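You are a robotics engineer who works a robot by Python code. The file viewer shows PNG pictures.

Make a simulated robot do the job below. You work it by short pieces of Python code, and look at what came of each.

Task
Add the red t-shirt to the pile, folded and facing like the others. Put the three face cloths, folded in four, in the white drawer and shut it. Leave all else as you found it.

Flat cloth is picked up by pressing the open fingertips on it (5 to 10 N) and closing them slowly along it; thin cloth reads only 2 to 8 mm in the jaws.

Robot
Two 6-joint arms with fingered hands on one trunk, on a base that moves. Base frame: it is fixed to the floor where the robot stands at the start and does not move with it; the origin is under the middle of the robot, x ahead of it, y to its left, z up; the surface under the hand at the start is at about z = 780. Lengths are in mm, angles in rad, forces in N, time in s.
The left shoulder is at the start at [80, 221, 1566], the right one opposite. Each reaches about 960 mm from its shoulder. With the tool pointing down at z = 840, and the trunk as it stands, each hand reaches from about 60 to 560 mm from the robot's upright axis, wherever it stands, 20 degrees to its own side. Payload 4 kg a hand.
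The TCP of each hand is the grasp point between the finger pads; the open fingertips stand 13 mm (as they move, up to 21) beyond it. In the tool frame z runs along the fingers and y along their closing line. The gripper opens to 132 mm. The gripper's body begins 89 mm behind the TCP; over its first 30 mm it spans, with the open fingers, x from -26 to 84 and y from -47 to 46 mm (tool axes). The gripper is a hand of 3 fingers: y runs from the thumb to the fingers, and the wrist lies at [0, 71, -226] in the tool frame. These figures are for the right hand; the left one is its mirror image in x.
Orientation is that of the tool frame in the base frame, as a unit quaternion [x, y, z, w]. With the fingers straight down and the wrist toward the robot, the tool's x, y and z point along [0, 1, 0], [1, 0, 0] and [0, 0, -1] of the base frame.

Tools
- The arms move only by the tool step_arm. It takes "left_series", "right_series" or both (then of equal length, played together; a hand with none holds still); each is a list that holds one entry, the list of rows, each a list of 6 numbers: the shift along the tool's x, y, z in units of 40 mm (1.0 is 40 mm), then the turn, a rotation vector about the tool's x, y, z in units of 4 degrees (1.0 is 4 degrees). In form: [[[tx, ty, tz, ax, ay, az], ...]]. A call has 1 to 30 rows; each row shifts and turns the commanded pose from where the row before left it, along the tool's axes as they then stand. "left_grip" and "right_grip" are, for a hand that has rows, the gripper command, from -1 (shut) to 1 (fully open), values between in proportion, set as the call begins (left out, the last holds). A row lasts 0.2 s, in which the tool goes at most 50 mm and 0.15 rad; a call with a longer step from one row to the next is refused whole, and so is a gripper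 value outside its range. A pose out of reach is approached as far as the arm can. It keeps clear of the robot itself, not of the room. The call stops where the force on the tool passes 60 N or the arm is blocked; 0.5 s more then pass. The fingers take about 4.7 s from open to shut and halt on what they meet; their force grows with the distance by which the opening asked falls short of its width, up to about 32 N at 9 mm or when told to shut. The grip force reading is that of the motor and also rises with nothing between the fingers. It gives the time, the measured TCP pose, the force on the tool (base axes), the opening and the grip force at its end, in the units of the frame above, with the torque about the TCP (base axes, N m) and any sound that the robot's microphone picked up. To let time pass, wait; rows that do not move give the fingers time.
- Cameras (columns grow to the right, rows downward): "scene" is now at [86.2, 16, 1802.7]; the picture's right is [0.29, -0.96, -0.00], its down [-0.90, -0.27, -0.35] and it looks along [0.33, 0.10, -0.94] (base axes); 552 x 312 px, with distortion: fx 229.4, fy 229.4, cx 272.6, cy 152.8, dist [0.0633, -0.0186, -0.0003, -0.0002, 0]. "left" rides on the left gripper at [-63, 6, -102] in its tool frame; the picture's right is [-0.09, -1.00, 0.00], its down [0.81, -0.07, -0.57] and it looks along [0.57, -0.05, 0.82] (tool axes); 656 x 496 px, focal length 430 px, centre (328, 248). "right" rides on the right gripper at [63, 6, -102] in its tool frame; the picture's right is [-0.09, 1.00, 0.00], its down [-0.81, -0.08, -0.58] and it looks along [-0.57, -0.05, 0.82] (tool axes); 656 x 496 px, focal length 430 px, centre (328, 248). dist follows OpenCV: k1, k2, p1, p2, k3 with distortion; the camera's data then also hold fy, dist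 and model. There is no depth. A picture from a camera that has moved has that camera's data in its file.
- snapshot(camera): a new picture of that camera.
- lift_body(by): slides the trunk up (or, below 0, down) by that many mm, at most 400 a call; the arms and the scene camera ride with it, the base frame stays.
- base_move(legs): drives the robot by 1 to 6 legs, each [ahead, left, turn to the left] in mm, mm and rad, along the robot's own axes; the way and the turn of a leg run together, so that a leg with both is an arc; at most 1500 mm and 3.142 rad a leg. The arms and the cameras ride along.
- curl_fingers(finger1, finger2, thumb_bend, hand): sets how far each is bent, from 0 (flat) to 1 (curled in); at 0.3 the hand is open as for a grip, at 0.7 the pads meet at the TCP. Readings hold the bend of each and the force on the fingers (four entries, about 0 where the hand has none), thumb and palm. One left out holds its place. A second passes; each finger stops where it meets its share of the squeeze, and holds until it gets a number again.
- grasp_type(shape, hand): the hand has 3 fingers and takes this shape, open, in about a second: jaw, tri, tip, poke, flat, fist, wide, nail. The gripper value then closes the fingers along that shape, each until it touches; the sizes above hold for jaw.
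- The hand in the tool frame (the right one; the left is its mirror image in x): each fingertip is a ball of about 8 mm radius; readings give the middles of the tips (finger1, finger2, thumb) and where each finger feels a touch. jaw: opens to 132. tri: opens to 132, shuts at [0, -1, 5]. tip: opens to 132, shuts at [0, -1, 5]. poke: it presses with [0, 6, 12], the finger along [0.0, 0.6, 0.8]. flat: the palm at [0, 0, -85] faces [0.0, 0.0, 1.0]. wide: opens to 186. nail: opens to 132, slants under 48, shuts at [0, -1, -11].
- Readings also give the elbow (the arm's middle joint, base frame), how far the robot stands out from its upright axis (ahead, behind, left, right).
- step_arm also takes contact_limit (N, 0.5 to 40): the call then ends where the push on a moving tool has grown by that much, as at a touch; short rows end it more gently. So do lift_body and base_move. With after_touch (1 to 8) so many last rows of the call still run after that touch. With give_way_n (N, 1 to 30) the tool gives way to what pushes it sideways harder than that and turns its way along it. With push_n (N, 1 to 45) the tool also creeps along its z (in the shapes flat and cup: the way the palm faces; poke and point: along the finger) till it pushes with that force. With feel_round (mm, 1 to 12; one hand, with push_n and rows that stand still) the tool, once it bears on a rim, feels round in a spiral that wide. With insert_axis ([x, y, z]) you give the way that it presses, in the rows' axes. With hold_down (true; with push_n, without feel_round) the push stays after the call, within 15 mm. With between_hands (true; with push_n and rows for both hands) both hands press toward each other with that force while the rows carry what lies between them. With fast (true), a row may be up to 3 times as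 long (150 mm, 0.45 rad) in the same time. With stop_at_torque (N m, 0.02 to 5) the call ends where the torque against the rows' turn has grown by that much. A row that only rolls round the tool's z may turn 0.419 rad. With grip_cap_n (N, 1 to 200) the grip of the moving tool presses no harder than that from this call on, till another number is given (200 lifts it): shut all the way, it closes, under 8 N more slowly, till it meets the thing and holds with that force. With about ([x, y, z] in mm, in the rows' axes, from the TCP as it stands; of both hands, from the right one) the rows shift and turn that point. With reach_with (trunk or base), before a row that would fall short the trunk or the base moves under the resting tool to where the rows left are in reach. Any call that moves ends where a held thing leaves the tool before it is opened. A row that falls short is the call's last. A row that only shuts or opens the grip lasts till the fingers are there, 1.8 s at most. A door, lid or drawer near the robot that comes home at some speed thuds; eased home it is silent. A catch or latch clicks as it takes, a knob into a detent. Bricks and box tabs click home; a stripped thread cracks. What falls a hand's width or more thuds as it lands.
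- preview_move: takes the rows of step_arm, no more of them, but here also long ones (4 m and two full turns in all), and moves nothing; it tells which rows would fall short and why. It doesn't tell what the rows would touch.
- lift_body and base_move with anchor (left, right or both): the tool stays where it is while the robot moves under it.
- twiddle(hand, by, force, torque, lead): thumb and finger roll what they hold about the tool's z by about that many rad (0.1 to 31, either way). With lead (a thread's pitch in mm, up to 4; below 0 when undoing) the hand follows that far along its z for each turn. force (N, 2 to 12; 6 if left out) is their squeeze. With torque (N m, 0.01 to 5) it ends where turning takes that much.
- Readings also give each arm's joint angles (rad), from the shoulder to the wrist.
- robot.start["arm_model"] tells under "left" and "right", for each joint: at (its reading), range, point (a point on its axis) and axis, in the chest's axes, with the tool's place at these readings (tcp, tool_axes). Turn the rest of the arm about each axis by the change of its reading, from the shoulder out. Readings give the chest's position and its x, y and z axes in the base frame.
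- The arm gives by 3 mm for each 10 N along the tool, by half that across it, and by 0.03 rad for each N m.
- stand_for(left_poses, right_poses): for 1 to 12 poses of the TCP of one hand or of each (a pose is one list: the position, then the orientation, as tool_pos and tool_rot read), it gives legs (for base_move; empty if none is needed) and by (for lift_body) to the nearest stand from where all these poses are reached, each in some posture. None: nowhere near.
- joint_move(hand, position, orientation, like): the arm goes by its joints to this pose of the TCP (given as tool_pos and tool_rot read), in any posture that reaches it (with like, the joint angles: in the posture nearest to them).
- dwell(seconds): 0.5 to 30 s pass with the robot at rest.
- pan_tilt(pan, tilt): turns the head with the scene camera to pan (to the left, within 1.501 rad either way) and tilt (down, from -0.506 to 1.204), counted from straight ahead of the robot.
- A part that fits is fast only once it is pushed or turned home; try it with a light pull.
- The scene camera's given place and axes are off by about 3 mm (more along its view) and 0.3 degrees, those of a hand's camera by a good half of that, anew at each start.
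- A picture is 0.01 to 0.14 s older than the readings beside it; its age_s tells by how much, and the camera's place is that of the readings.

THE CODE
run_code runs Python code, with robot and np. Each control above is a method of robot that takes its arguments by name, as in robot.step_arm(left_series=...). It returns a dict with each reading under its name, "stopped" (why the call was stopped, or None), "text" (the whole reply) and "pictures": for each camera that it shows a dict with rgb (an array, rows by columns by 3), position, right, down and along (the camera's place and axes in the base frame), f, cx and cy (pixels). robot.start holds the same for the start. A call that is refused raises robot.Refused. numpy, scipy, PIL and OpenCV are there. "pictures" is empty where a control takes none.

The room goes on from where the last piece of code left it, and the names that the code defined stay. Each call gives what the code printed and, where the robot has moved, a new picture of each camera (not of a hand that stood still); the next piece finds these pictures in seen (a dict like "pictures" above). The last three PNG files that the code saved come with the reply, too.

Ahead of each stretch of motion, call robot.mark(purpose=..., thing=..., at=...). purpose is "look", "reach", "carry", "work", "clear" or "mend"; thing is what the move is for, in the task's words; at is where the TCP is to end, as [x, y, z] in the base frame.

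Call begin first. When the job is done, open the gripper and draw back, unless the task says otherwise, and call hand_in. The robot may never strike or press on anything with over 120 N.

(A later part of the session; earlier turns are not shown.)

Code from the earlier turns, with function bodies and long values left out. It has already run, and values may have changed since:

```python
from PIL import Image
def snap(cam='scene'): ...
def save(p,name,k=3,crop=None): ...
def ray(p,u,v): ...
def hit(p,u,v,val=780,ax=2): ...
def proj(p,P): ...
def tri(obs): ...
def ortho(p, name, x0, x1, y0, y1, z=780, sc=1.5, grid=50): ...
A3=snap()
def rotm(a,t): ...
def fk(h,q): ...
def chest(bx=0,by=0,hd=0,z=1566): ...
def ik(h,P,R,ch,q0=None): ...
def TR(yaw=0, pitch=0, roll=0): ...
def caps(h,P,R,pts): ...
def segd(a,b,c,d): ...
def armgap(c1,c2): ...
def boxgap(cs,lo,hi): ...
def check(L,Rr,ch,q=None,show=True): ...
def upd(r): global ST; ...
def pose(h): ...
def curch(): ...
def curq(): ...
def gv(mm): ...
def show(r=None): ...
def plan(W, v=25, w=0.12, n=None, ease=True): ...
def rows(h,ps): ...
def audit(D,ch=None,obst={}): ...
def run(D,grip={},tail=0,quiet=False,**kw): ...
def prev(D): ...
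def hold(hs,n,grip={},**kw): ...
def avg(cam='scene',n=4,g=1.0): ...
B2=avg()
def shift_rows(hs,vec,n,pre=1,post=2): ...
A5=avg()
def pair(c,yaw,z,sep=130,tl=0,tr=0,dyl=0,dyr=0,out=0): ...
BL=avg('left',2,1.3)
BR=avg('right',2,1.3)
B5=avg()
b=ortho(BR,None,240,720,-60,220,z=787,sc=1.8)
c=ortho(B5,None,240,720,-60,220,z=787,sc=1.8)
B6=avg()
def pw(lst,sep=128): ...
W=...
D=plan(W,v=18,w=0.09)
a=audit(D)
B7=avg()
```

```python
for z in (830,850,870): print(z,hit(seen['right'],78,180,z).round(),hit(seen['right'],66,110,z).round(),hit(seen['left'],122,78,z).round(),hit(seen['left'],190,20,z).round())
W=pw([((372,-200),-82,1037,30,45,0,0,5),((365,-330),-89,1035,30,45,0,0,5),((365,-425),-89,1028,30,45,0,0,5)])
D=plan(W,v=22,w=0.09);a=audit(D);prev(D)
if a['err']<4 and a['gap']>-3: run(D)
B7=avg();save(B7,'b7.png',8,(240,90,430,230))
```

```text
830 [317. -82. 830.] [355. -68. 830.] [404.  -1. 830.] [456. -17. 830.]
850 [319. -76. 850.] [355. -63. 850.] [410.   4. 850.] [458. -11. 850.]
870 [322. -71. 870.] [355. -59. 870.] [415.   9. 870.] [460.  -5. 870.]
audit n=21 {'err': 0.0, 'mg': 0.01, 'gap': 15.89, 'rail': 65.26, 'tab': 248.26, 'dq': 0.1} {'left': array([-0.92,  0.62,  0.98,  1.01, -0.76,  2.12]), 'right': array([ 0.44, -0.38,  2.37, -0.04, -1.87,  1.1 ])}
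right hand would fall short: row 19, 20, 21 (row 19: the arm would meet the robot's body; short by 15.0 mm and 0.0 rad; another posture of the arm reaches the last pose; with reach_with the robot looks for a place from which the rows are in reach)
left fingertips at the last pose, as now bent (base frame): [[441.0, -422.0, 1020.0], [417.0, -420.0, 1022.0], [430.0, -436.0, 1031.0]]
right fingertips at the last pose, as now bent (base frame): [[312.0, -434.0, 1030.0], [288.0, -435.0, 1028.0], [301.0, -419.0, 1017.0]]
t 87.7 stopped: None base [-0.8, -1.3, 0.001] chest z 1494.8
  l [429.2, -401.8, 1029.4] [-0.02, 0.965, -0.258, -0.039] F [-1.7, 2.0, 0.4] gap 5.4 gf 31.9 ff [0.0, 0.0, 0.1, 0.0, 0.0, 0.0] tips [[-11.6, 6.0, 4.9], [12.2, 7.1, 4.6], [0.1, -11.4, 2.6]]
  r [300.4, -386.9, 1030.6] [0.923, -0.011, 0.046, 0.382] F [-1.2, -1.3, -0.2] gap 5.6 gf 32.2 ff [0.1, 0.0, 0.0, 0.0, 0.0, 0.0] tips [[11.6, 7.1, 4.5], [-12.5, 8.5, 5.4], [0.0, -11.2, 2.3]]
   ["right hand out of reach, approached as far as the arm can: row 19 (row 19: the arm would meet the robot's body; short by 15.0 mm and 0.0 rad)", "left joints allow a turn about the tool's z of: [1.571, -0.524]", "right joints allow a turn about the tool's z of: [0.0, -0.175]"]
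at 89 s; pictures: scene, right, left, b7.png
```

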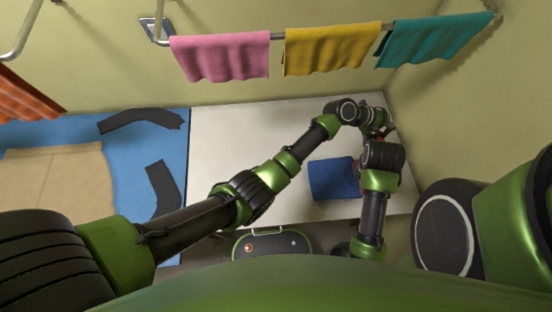

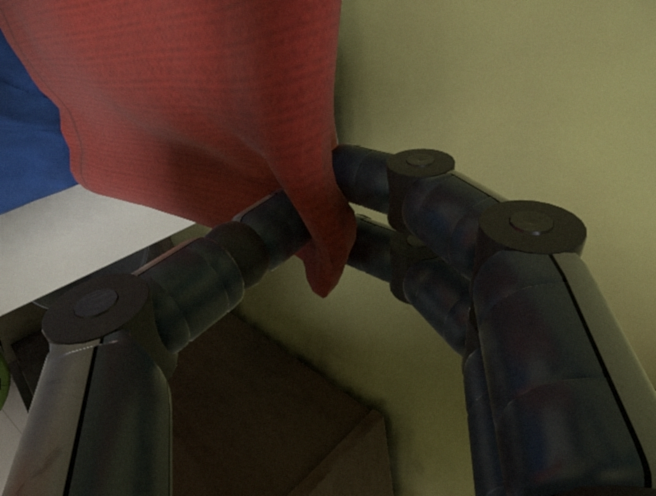

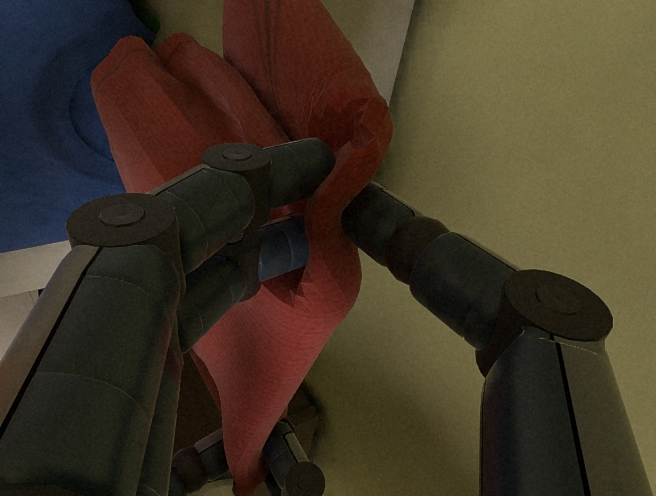

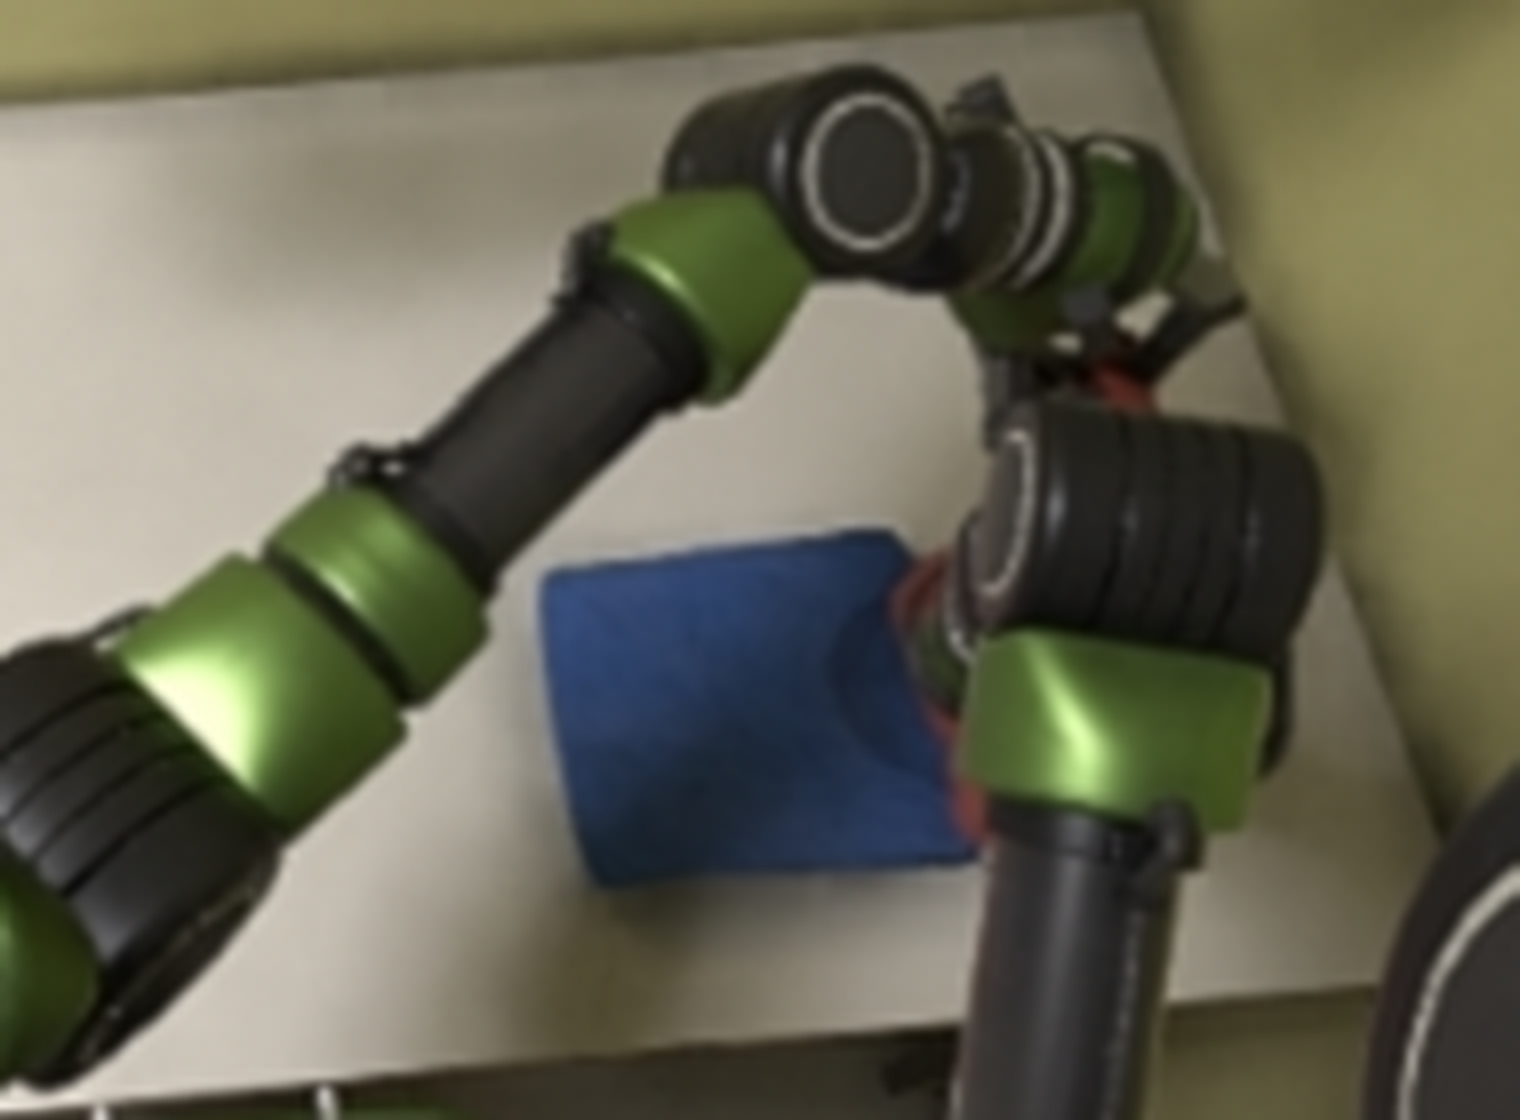

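```python
print(tri([(seen['left'],92,78),(B7,240+893/8,90+605/8)]))
print(tri([(seen['right'],78,184),(B7,240+968/8,90+838/8)]))
def prev(D):
    r=robot.preview_move(**{h+'_series':[rows(h,D[h])] for h in D});print(r['text'][:700]);return 'every row is in reach' in r['text']
W=pw([((365,-396),-89,1005,30,45,0,0,5),((365,-375),-89,987,30,45,0,0,5),((365,-325),-89,968,30,44,0,0,5),((364,-268),-89,928,30,42,0,0,5),((364,-226),-89,876,30,38,0,0,5),((364,-207),-89,838,30,35,0,0,5)])
D=plan(W,v=13,w=0.09);a=audit(D);prev(D)
```

```text
(array([ 401.2064432 , -364.62465204,  835.10401304]), [np.float64(3.132628547891304), np.float64(3.1326285478915006)])
(array([ 279.02139612, -372.7782375 ,  830.30368005]), [np.float64(3.687209912209331), np.float64(3.6872099122092528)])
audit n=25 {'err': 0.0, 'mg': 0.16, 'gap': 14.18, 'rail': 66.29, 'tab': 64.96, 'dq': 0.06} {'left': array([-0.61,  0.24,  1.02,  1.37, -0.92,  1.52]), 'right': array([-0.4 , -0.42,  1.88,  0.05, -1.35,  1.94])}
right hand would fall short: row 1, 2, 3 (row 1: the arm would meet the robot's body; short by 4.0 mm and 0.0 rad; another posture of the arm reaches the last pose; with reach_with the robot looks for a place from which the rows are in reach)
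left fingertips at the last pose, as now bent (base frame): [[440.0, -202.0, 830.0], [416.0, -201.0, 832.0], [429.0, -217.0, 842.0]]
right fingertips at the last pose, as now bent (base frame): [[311.0, -215.0, 839.0], [287.0, -216.0, 838.0], [300.0, -199.0, 831.0]]
at 91 s; pictures: scene
```

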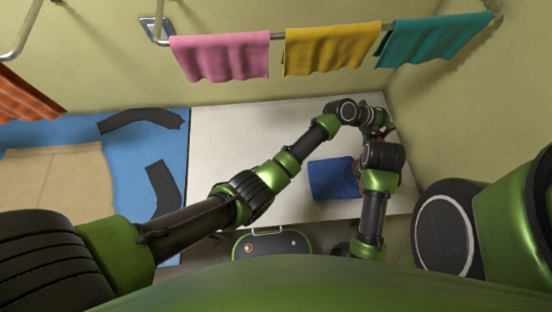

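```python
W=pw([((366,-420),-89,1018,32,57,0,0,5),((366,-416),-89,1003,32,57,0,0,5),((366,-385),-89,990,32,53,0,0,5),((366,-330),-89,976,30,47,0,0,5),((365,-270),-89,937,30,42,0,0,5),((365,-228),-89,885,30,38,0,0,5),((365,-208),-89,842,30,35,0,0,5)])
D=plan(W,v=13,w=0.07);a=audit(D);ok=prev(D)
if ok and a['gap']>0 and a['rail']>20: run(D)
B8=avg();save(B8,'b8.png',8,(240,90,430,230))
```

```text
audit n=28 {'err': 0.0, 'mg': 0.16, 'gap': 14.18, 'rail': 65.78, 'tab': 68.96, 'dq': 0.07} {'left': array([-0.61,  0.24,  1.03,  1.36, -0.92,  1.54]), 'right': array([-0.4 , -0.42,  1.9 ,  0.05, -1.36,  1.94])}
right hand would fall short: row 2 (row 2: the arm would meet the robot's body; short by 13.0 mm and 0.052 rad; another posture of the arm reaches the last pose; with reach_with the robot looks for a place from which the rows are in reach)
left fingertips at the last pose, as now bent (base frame): [[441.0, -203.0, 834.0], [417.0, -202.0, 837.0], [430.0, -218.0, 846.0]]
right fingertips at the last pose, as now bent (base frame): [[312.0, -217.0, 844.0], [288.0, -218.0, 842.0], [301.0, -200.0, 835.0]]
at 93 s; pictures: scene, b8.png
```

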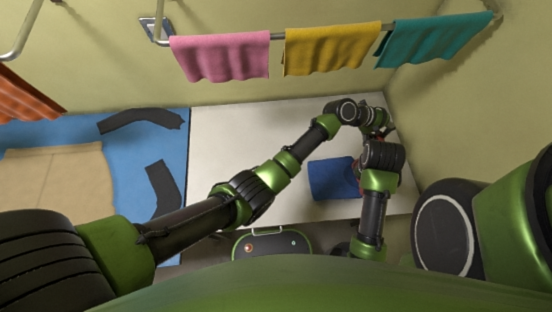

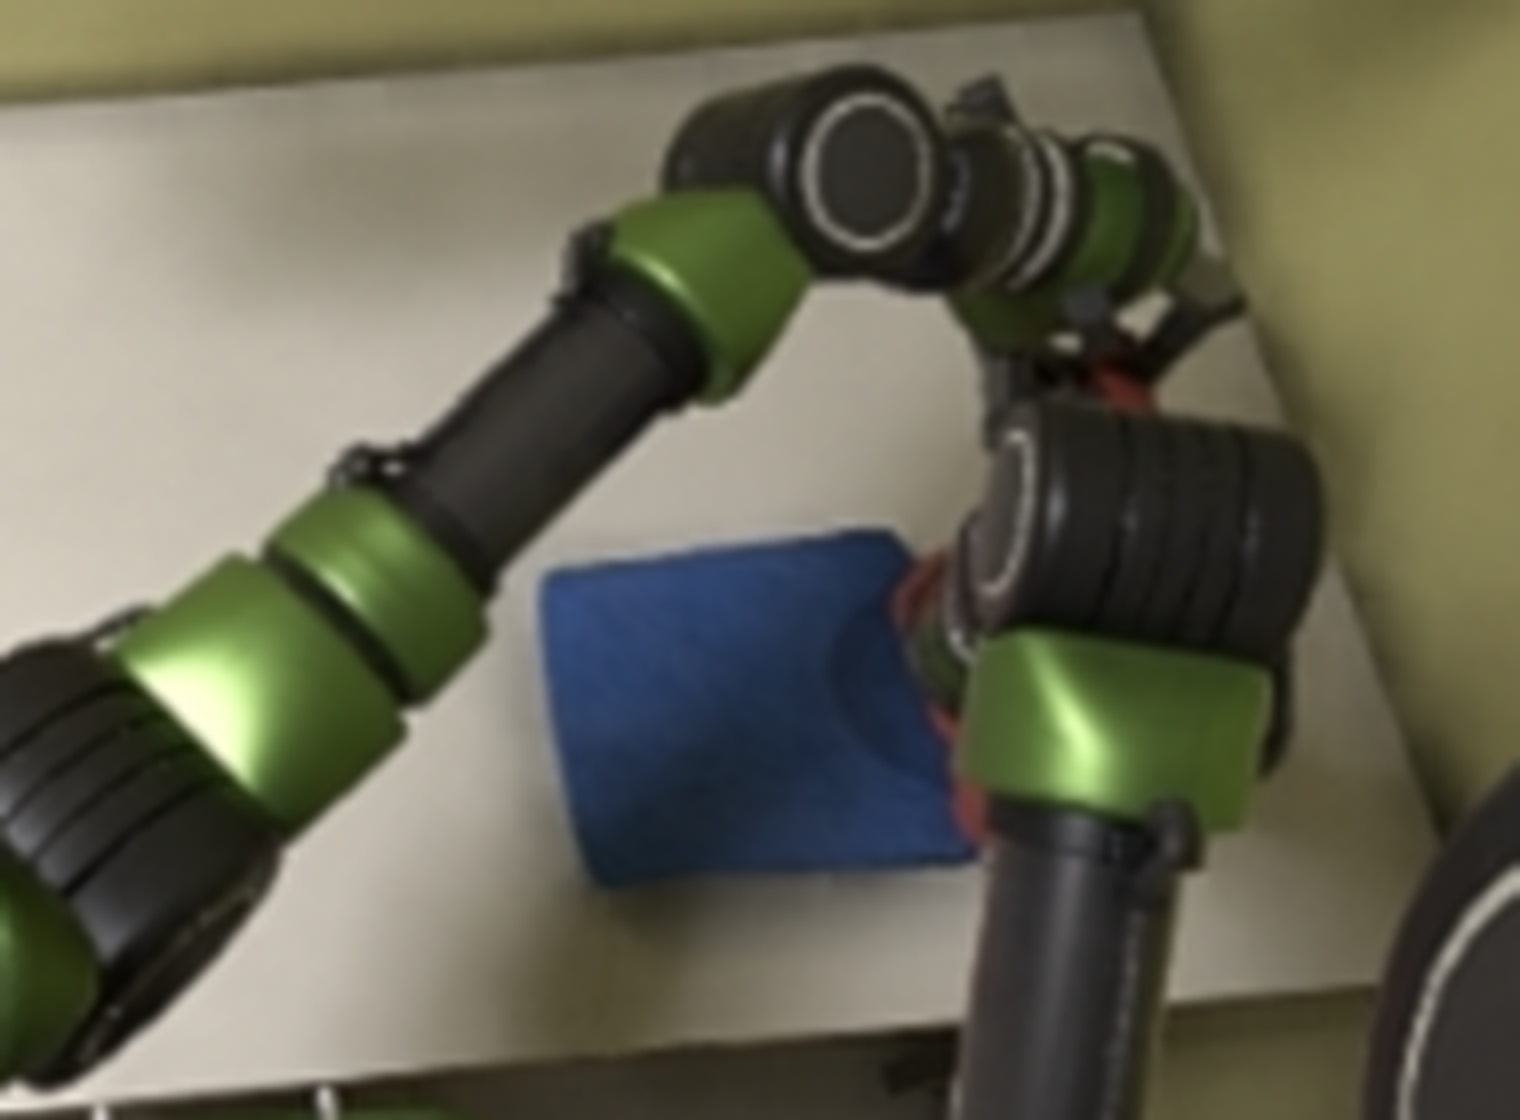

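```python
W=pw([((366,-396),-92,1027,31,54,0,0,5),((366,-420),-89,1014,32,59,0,0,5),((366,-417),-89,1000,32,59,0,0,5),((366,-382),-89,996,32,54,0,0,5),((366,-335),-89,986,30,48,0,0,5),((365,-275),-89,950,30,42,0,0,5),((365,-230),-89,892,30,38,0,0,5),((365,-208),-89,842,30,35,0,0,5)])
D=plan(W,v=13.5,w=0.08);a=audit(D);ok=prev(D)
if ok and a['gap']>0 and a['rail']>20: run(D)
B8=avg();save(B8,'b8.png',8,(240,90,430,230))
```

```text
audit n=29 {'err': 0.0, 'mg': 0.15, 'gap': 14.18, 'rail': 56.85, 'tab': 68.96, 'dq': 0.08} {'left': array([-0.61,  0.24,  1.03,  1.36, -0.92,  1.54]), 'right': array([-0.4 , -0.42,  1.9 ,  0.05, -1.36,  1.94])}
every row is in reach
left fingertips at the last pose, as now bent (base frame): [[441.0, -203.0, 834.0], [417.0, -202.0, 836.0], [430.0, -218.0, 846.0]]
right fingertips at the last pose, as now bent (base frame): [[312.0, -217.0, 843.0], [288.0, -218.0, 842.0], [301.0, -201.0, 835.0]]
t 99.5 stopped: None base [-0.8, -1.3, 0.001] chest z 1494.9
  l [429.1, -206.8, 842.4] [-0.019, 0.965, -0.259, -0.039] F [-0.9, 0.6, 1.9] gap 5.2 gf 32.2 ff [0.0, 0.0, 0.1, 0.0, 0.0, 0.0] tips [[-11.9, 5.7, 5.9], [12.2, 7.1, 4.6], [0.1, -11.4, 2.6]]
  r [300.0, -207.9, 843.4] [0.954, -0.003, 0.043, 0.297] F [-1.5, -1.5, 2.9] gap 5.8 gf 31.9 ff [0.0, 0.0, 0.0, 0.1, 0.0, 0.0] tips [[11.6, 7.1, 4.5], [-11.9, 6.5, 5.0], [0.0, -11.2, 2.3]]
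   ["left joints allow a turn about the tool's z of: [5.061, -0.698]", "right joints allow a turn about the tool's z of: [0.698, -0.873]"]
at 100 s; pictures: scene, right, left, b8.png
```

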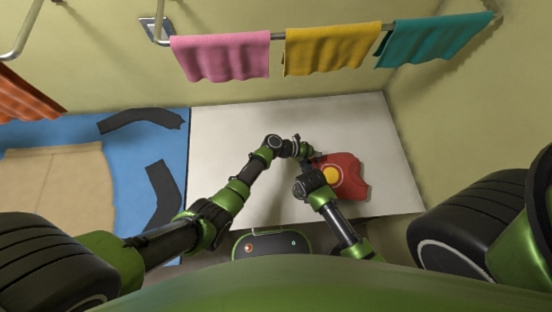

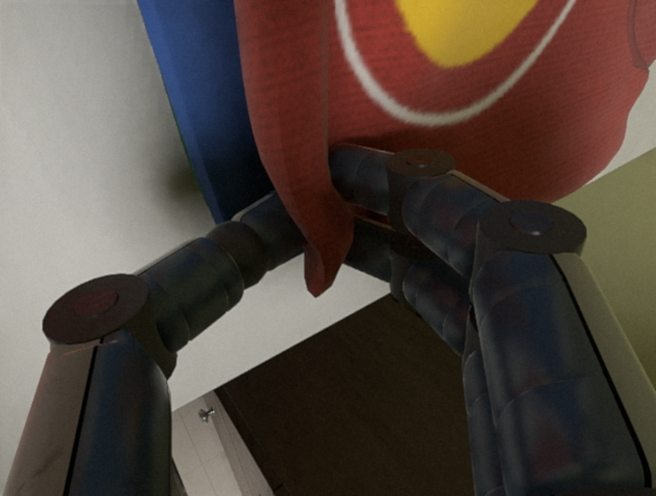

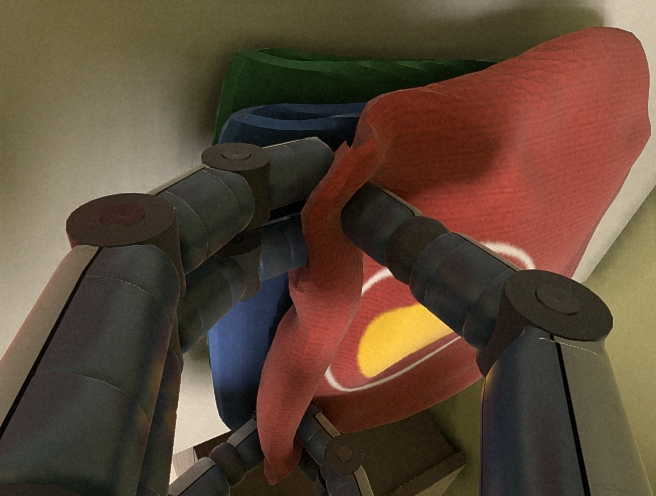

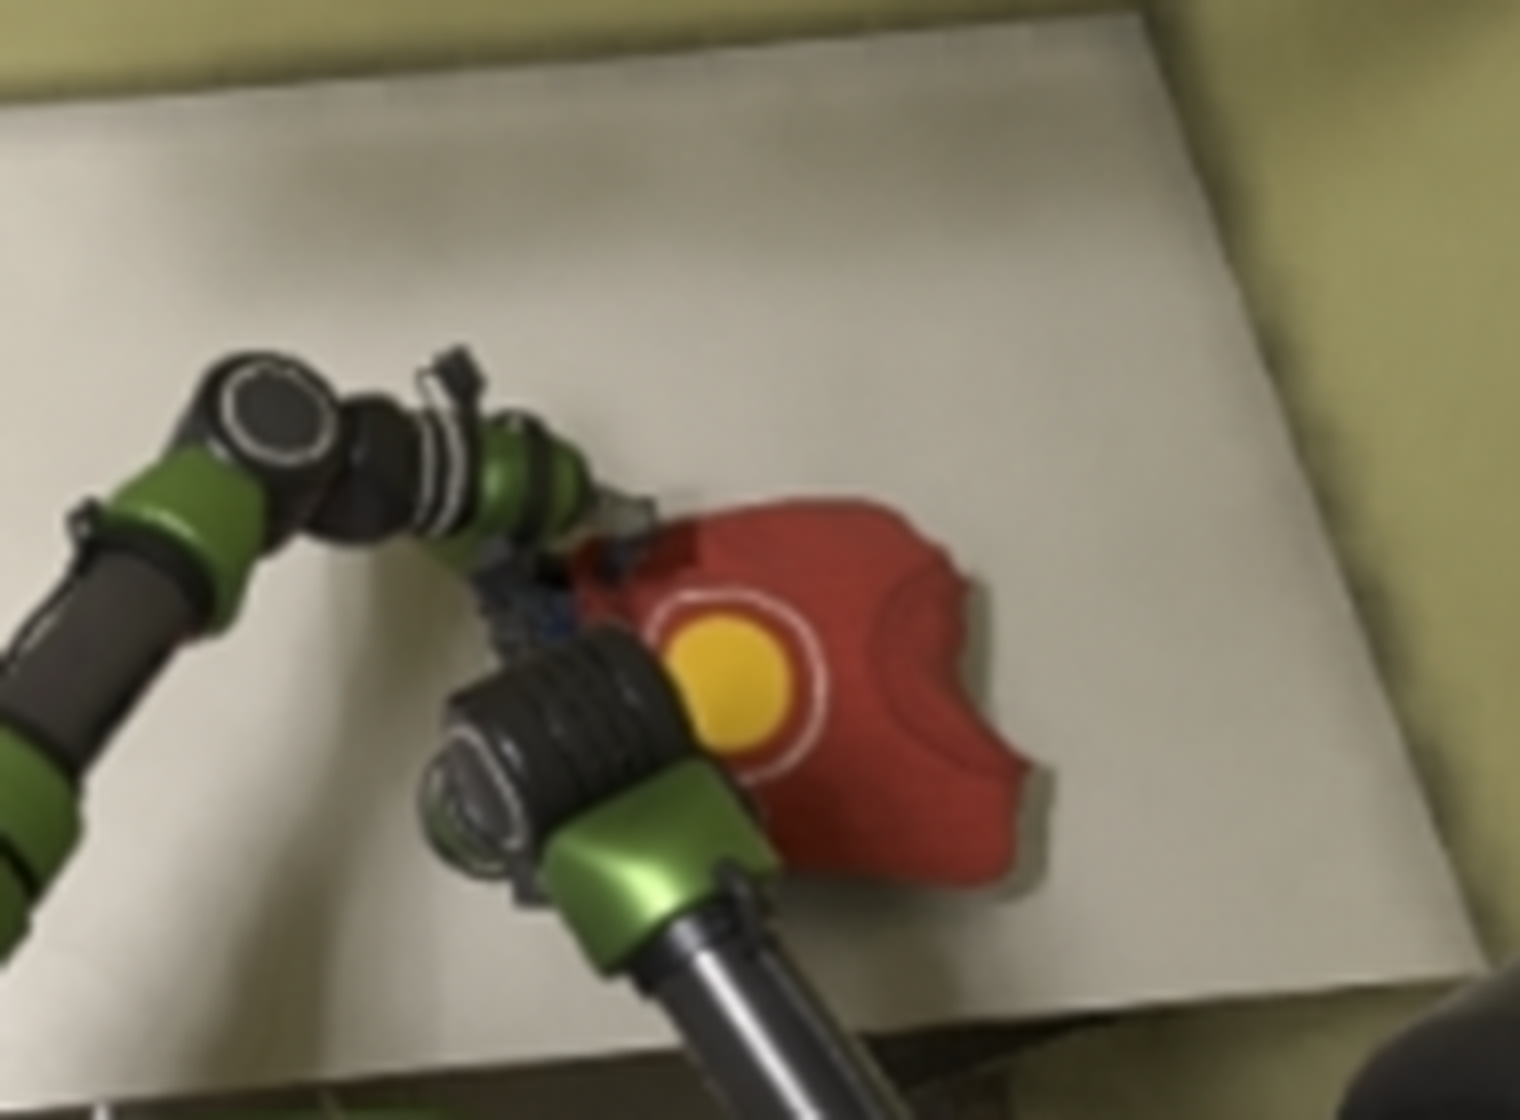

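```python
a=ortho(B5,None,220,520,-470,-130,z=810,sc=2.3);b=ortho(B8,None,220,520,-470,-130,z=832,sc=2.3)
a=ortho(B2,None,220,520,-470,-130,z=810,sc=2.3)
Image.fromarray(np.hstack([a,b])).save('m.png')
BL=avg('left',3,1.5);save(BL,'bl.png',2)
print(tri([(BL,236,110),(B2,*proj(B2,[455,-200,790])[0])]))
```

```text
(array([ 447.82465045, -194.54635082,  804.80351867]), [np.float64(1.7717111785090662), np.float64(1.7717111785088369)])
at 100 s; pictures: m.png, bl.png
```

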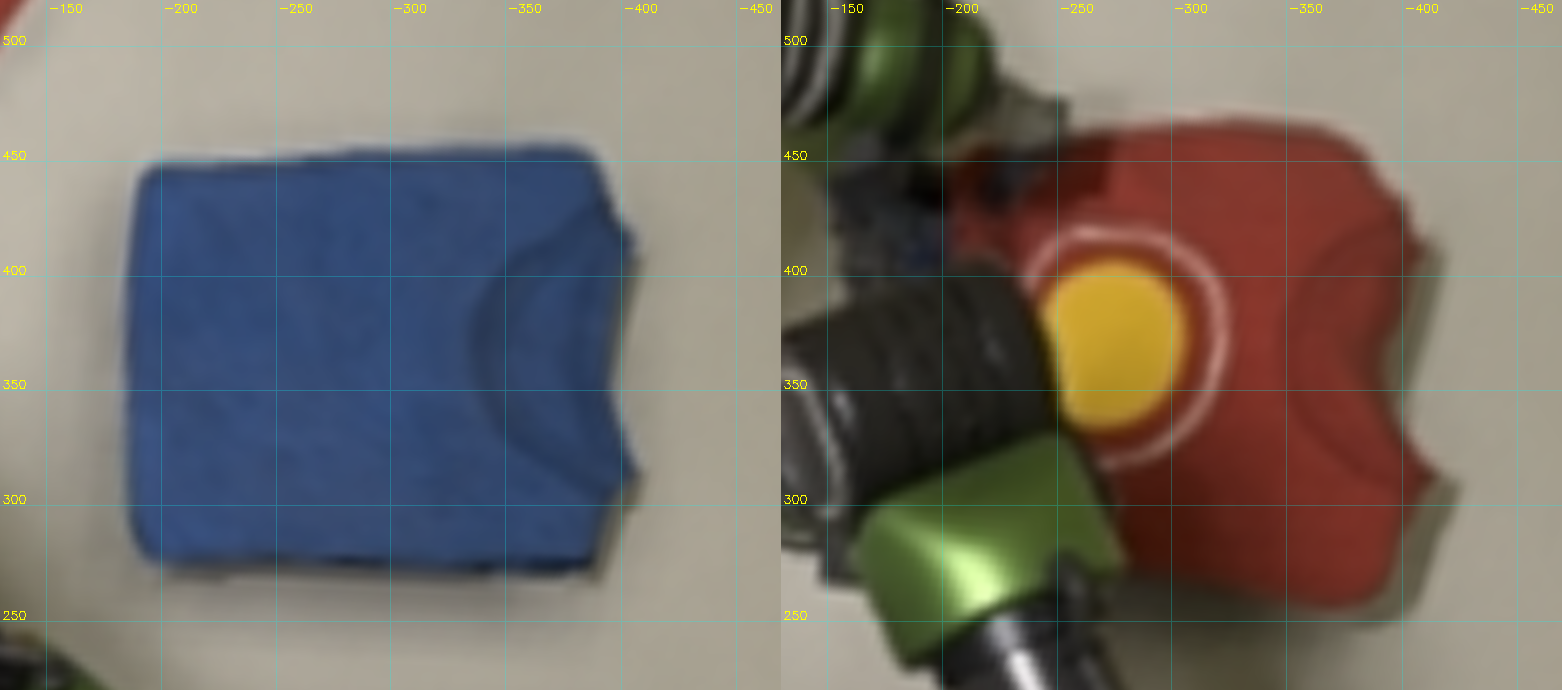

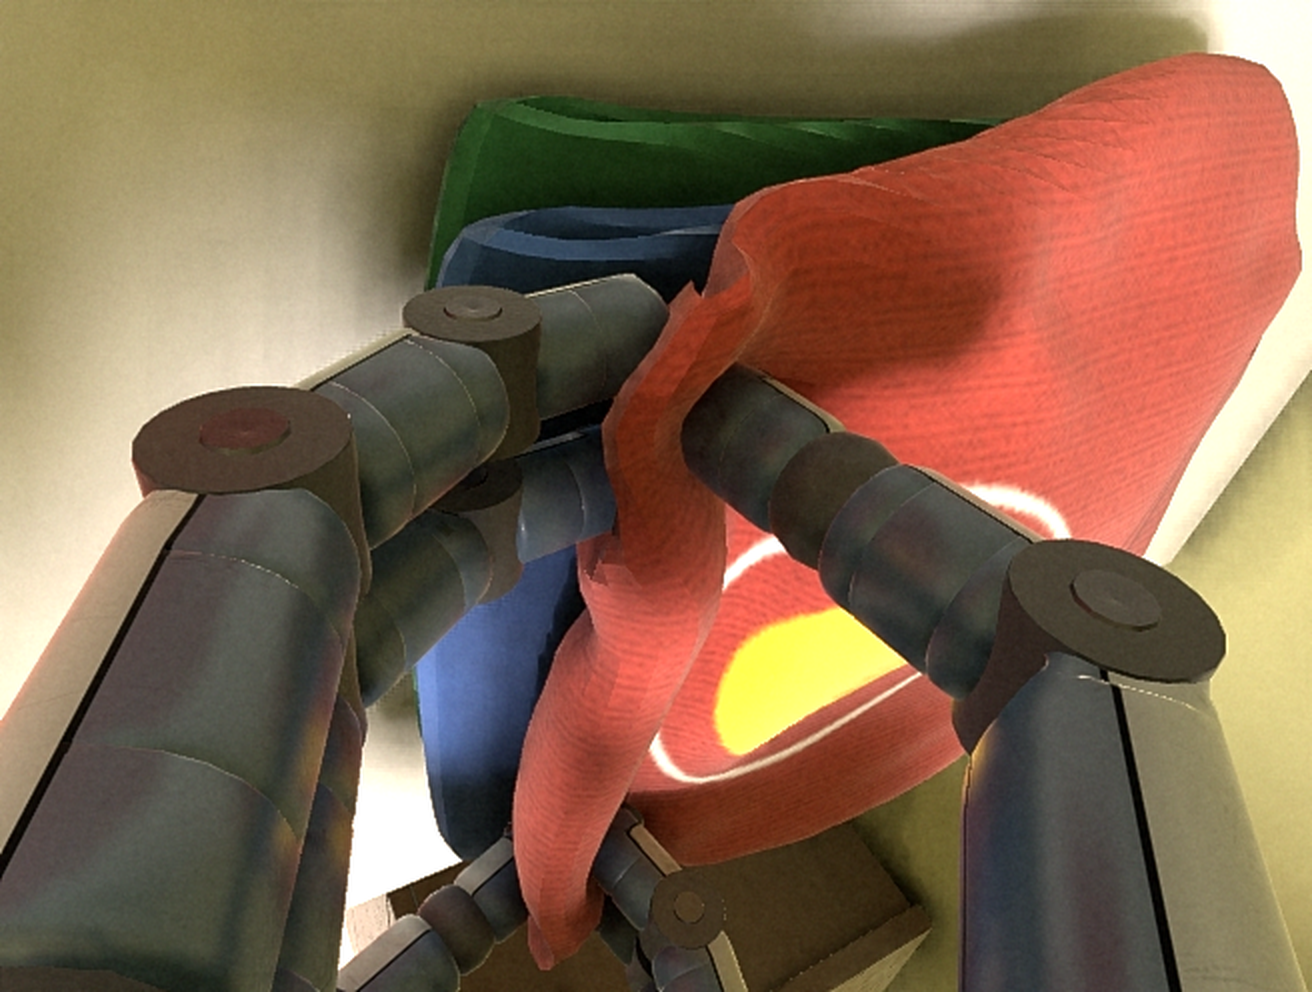

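```python
W=pw([((365,-200),-89,838,30,35,0,0,5)])
D=plan(W,n=3);run(D,quiet=True)
robot.mark(purpose='clear',thing='red t-shirt',at=[300,-140,900])
W=pw([((365,-192),-89,843,30,35,0,0,5),((365,-160),-89,885,30,35,0,0,5)])
W['left'].append(([440,20,900],TR(90,0,-20)));W['right'].append(([300,-60,905],TR(-90,0,-15)))
D=plan(W,v=16,w=0.09)
for h in D: D[h]=[pose(h)]*3+D[h]
a=audit(D);ok=prev(D)
if ok and a['gap']>0: run(D,{'left':36,'right':36})
B9=avg();
a=ortho(B2,None,220,520,-470,-130,z=810,sc=2.3);b=ortho(B9,None,220,520,-470,-130,z=832,sc=2.3)
Image.fromarray(np.hstack([a,b])).save('m.png')
```

```text
audit n=21 {'err': 0.0, 'mg': 0.49, 'gap': 13.11, 'rail': 110.63, 'tab': 66.42, 'dq': 0.08} {'left': array([-0.15, -0.04,  1.63,  1.04, -1.45,  1.67]), 'right': array([-0.6 , -0.3 ,  2.03,  0.36, -1.48,  2.18])}
every row is in reach
left fingertips at the last pose, as now bent (base frame): [[452.0, 25.0, 892.0], [428.0, 26.0, 893.0], [440.0, 9.0, 901.0]]
right fingertips at the last pose, as now bent (base frame): [[313.0, -68.0, 900.0], [289.0, -69.0, 900.0], [301.0, -49.0, 898.0]]
t 109.2 stopped: None base [-0.8, -1.3, 0.001] chest z 1494.8
  l [439.2, 20.7, 900.1] [0.0, 0.985, -0.175, -0.003] F [-0.1, 0.3, 0.6] gap 36.7 gf 0.0 ff [0.1, 0.1, 0.1, 0.0, 0.0, 0.0] tips [[-11.4, 25.9, 5.8], [11.8, 26.1, 4.4], [0.2, -26.4, 4.1]]
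  r [301.0, -59.3, 903.1] [0.992, 0.0, 0.0, 0.13] F [-0.7, -0.2, 0.4] gap 36.5 gf 0.1 ff [0.1, 0.0, 0.0, 0.1, 0.1, 0.1] tips [[12.2, 25.9, 4.5], [-12.3, 26.1, 4.9], [0.3, -26.6, 3.9]]
   ["left joints allow a turn about the tool's z of: [0.873, -1.047]", "right joints allow a turn about the tool's z of: [0.698, -0.873]"]
at 109 s; pictures: scene, right, left, m.png
```

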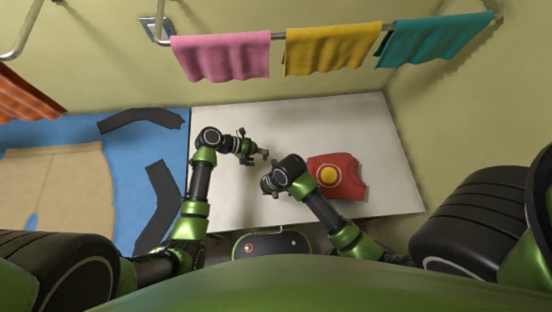

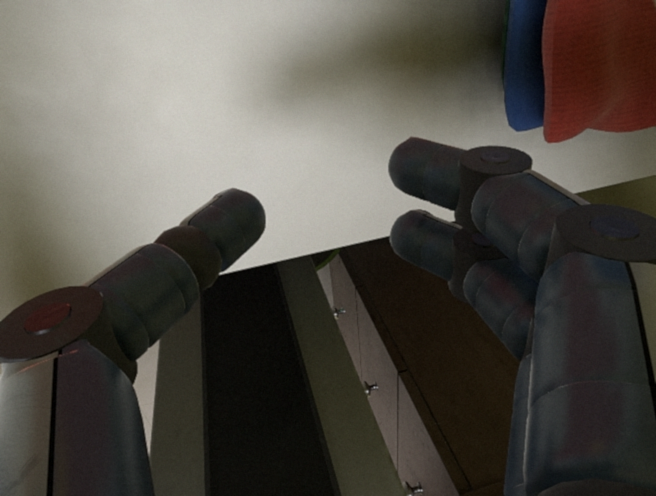

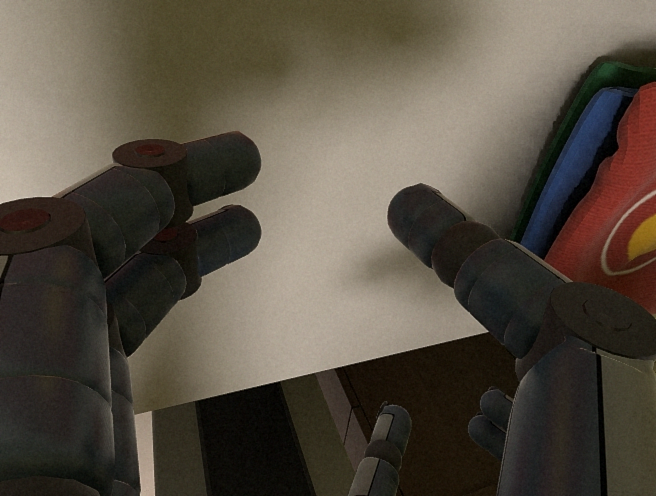

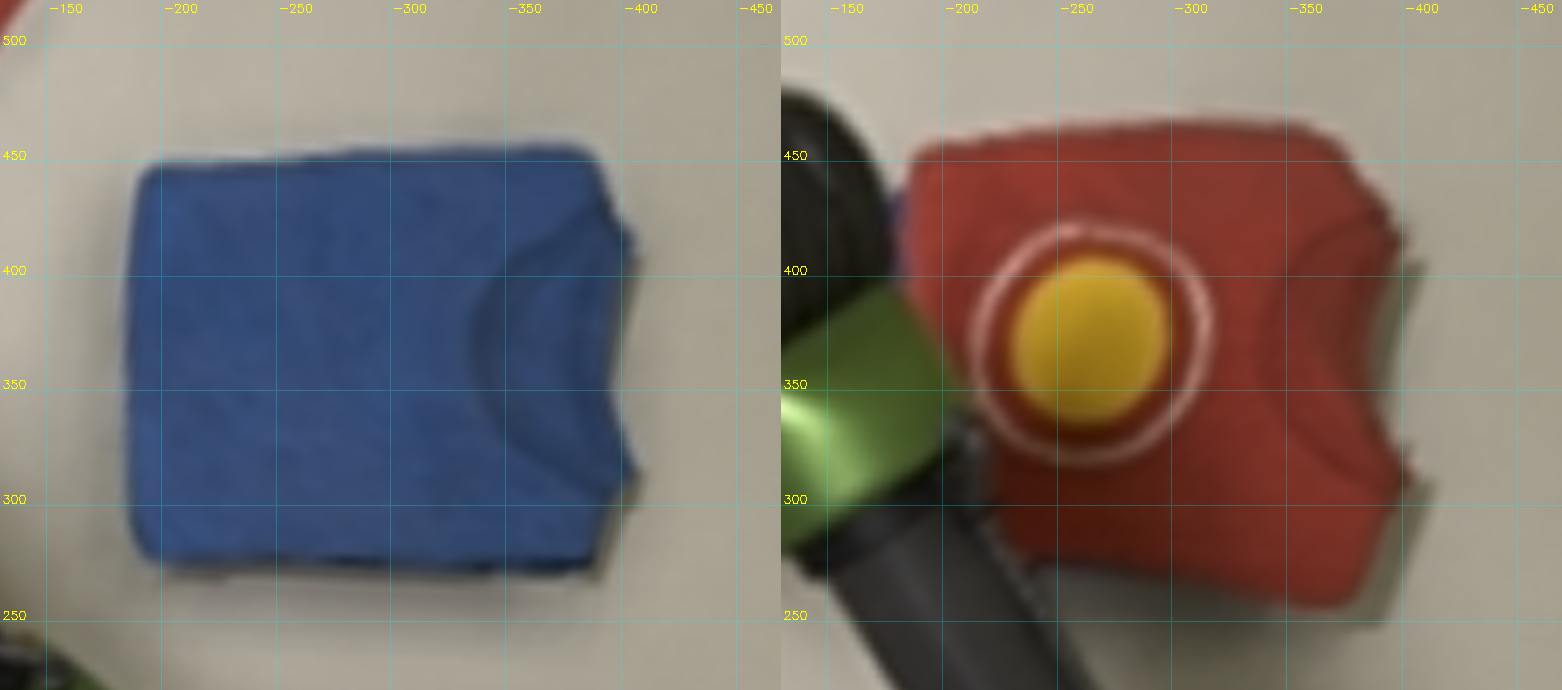

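```python
def brt(p,g):
    q=dict(p);q['rgb']=np.clip(p['rgb'].astype(float)*g,0,255).astype(np.uint8);return q
save(brt(B9,1.4),'c1.png',4.4,(150,0,510,90))
save(brt(A3,1.4),'c2.png',4.4,(160,10,520,100))
save(brt(A5,1.8),'c3.png',7,(0,50,130,240))
ims=[Image.open(f) for f in('c1.png','c2.png')]
Image.fromarray(np.vstack([np.array(i) for i in ims])).save('c12.png')
print(A5['position'],B9['position'],A3['position'])
print('teal front corner',tri([(A5,162/3,538/3),(A3,1128/3,227/3)]),'back',tri([(A5,96/3,517/3),(A3,1129/3,187/3)]))
print('teal front right',tri([(A5,332/3,348/3),(A3,1342/3,209/3)]))
print('teal top right',tri([(A5,252/3,211/3),(A3,1468/3,84/3)]))
```

```text
[  43.1  -80.4 1626.9] [  91.4   -5.8 1735. ] [  89.6   -2.9 1803.5]
teal front corner (array([ 566.33506444, -351.45553986, 1203.55080168]), [np.float64(2.77416633185961), np.float64(2.774166331859518)]) back (array([ 598.93001478, -349.73449003, 1225.42174724]), [np.float64(2.6942305598916025), np.float64(2.694230559891568)])
teal front right (array([ 557.14697064, -556.91771926, 1224.61502078]), [np.float64(0.10652222625340807), np.float64(0.10652222625349259)])
teal top right (array([ 591.31417058, -595.2336678 , 1336.50784305]), [np.float64(0.3591139422617246), np.float64(0.35911394226154303)])
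at 109 s; pictures: c2.png, c3.png, c12.png
```

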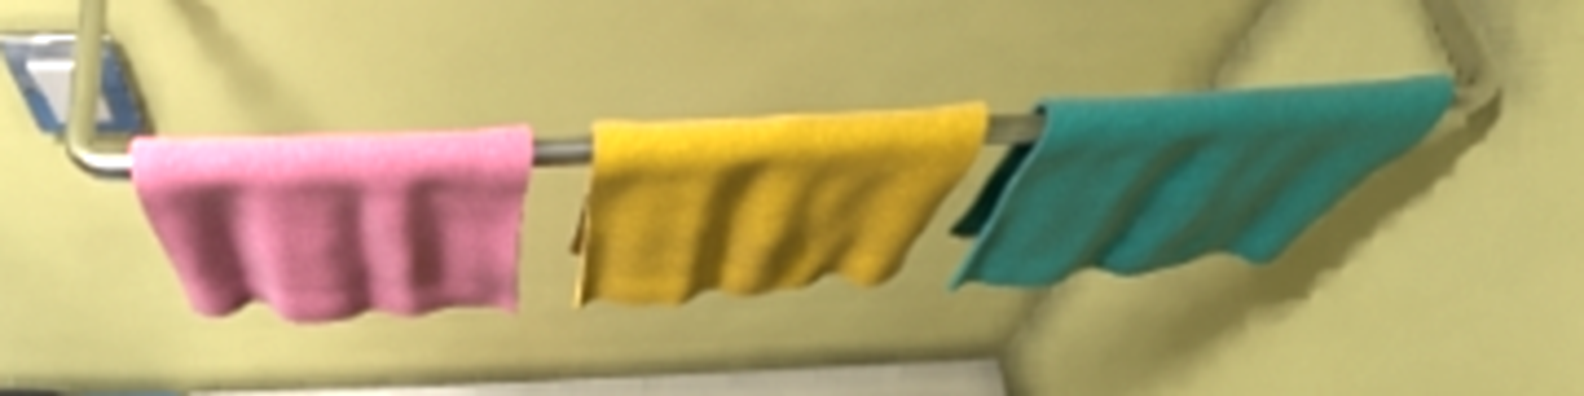

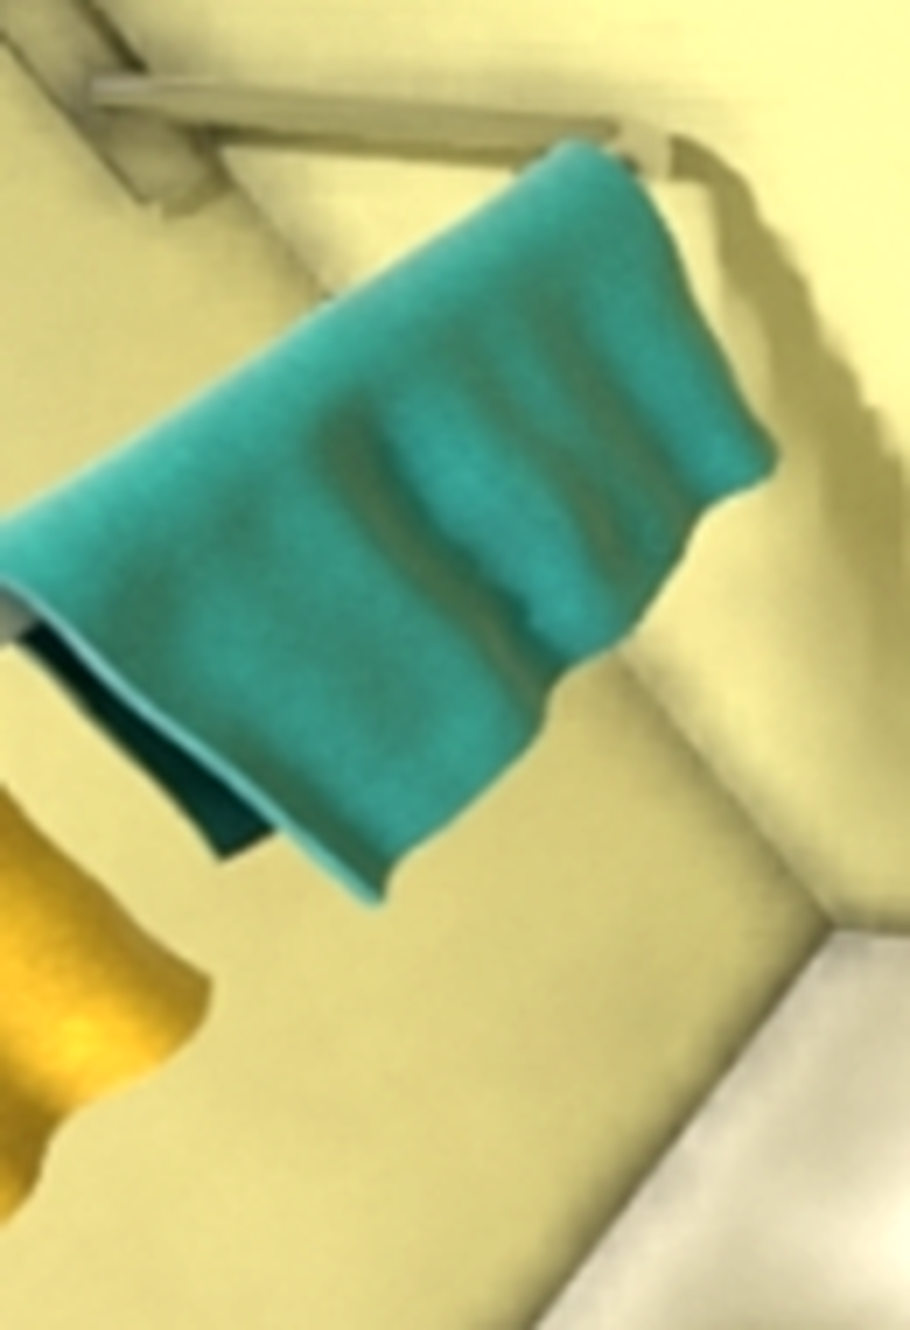

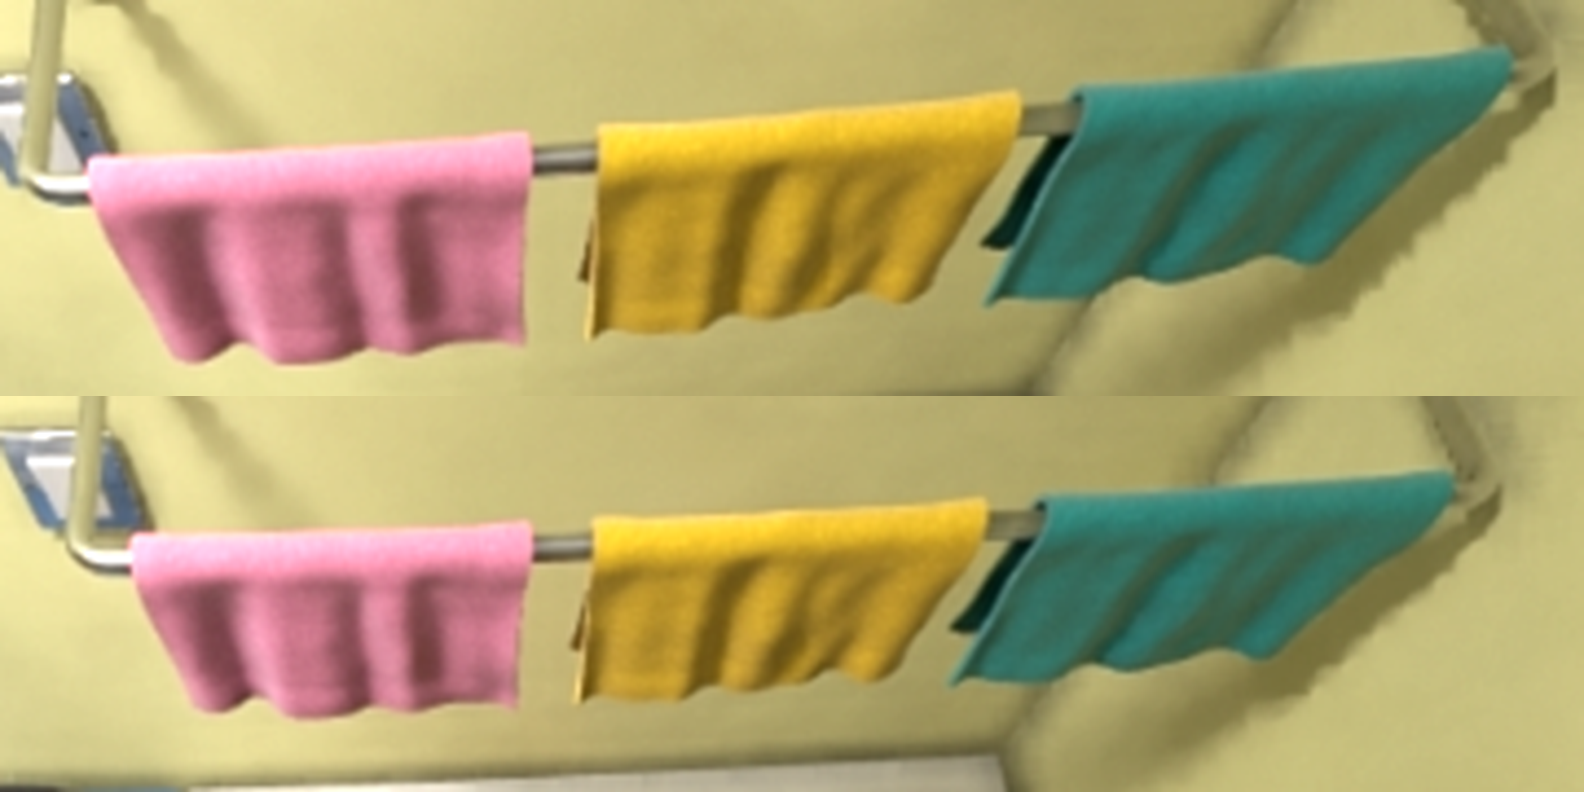

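```python
CR=avg('right',4,2.0);CLf=avg('left',4,2.0)
save(CR,'cr.png',3,(150,200,656,496))
for uv in [(340,250),(400,372),(470,496)]:
    print('R',uv,[hit(CR,*uv,z).round() for z in(0,300,600)])
for uv in [(335,368),(370,440)]:
    print('L',uv,[hit(CLf,*uv,z).round() for z in(0,300,600)])
print('BL top corner',[hit(BL,925/2,912/2,z).round() for z in(400,600,700)],[hit(BL,392/2,897/2,z).round() for z in(0,300,600)])
print('bin',[hit(B9,345,243,z).round() for z in(0,200,300,400)],[hit(B9,334,252,z).round() for z in(0,200,300,400)])
print('base',[hit(B9,232,250,z).round() for z in(0,200,300)],[hit(B9,314,250,z).round() for z in(0,200,300)],[hit(B9,272,228,z).round() for z in(0,200,300)])
save(brt(B9,2.0),'c1.png',7,(190,200,420,290))
```

```text
R (340, 250) [array([-367., -273.,    0.]), array([-148., -203.,  300.]), array([  70., -133.,  600.])]
R (400, 372) [array([-998., -464.,   -0.]), array([-590., -337.,  300.]), array([-183., -210.,  600.])]
R (470, 496) [array([-2263.,  -896.,     0.]), array([-1477.,  -640.,   300.]), array([-692., -383.,  600.])]
L (335, 368) [array([-867., -470.,    0.]), array([-453., -309.,  300.]), array([ -39., -149.,  600.])]
L (370, 440) [array([-1516.,  -733.,     0.]), array([-906., -493.,  300.]), array([-296., -253.,  600.])]
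BL top corner [array([-2175., -1940.,   400.]), array([-1150., -1254.,   600.]), array([-638., -910.,  700.])] [array([-1399.,  -342.,     0.]), array([-781., -279.,  300.]), array([-164., -216.,  600.])]
bin [array([ 127., -516.,    0.]), array([ 123., -457.,  200.]), array([ 121., -428.,  300.]), array([ 119., -398.,  400.])] [array([  78., -428.,    0.]), array([  80., -379.,  200.]), array([  81., -355.,  300.]), array([  81., -331.,  400.])]
base [array([158., 269.,   0.]), array([150., 237., 200.]), array([147., 221., 300.])] [array([ 103., -294.,    0.]), array([ 101., -261.,  200.]), array([ 101., -244.,  300.])] [array([273., -20.,   0.]), array([252., -18., 200.]), array([241., -17., 300.])]
at 109 s; pictures: cr.png, c1.png
```

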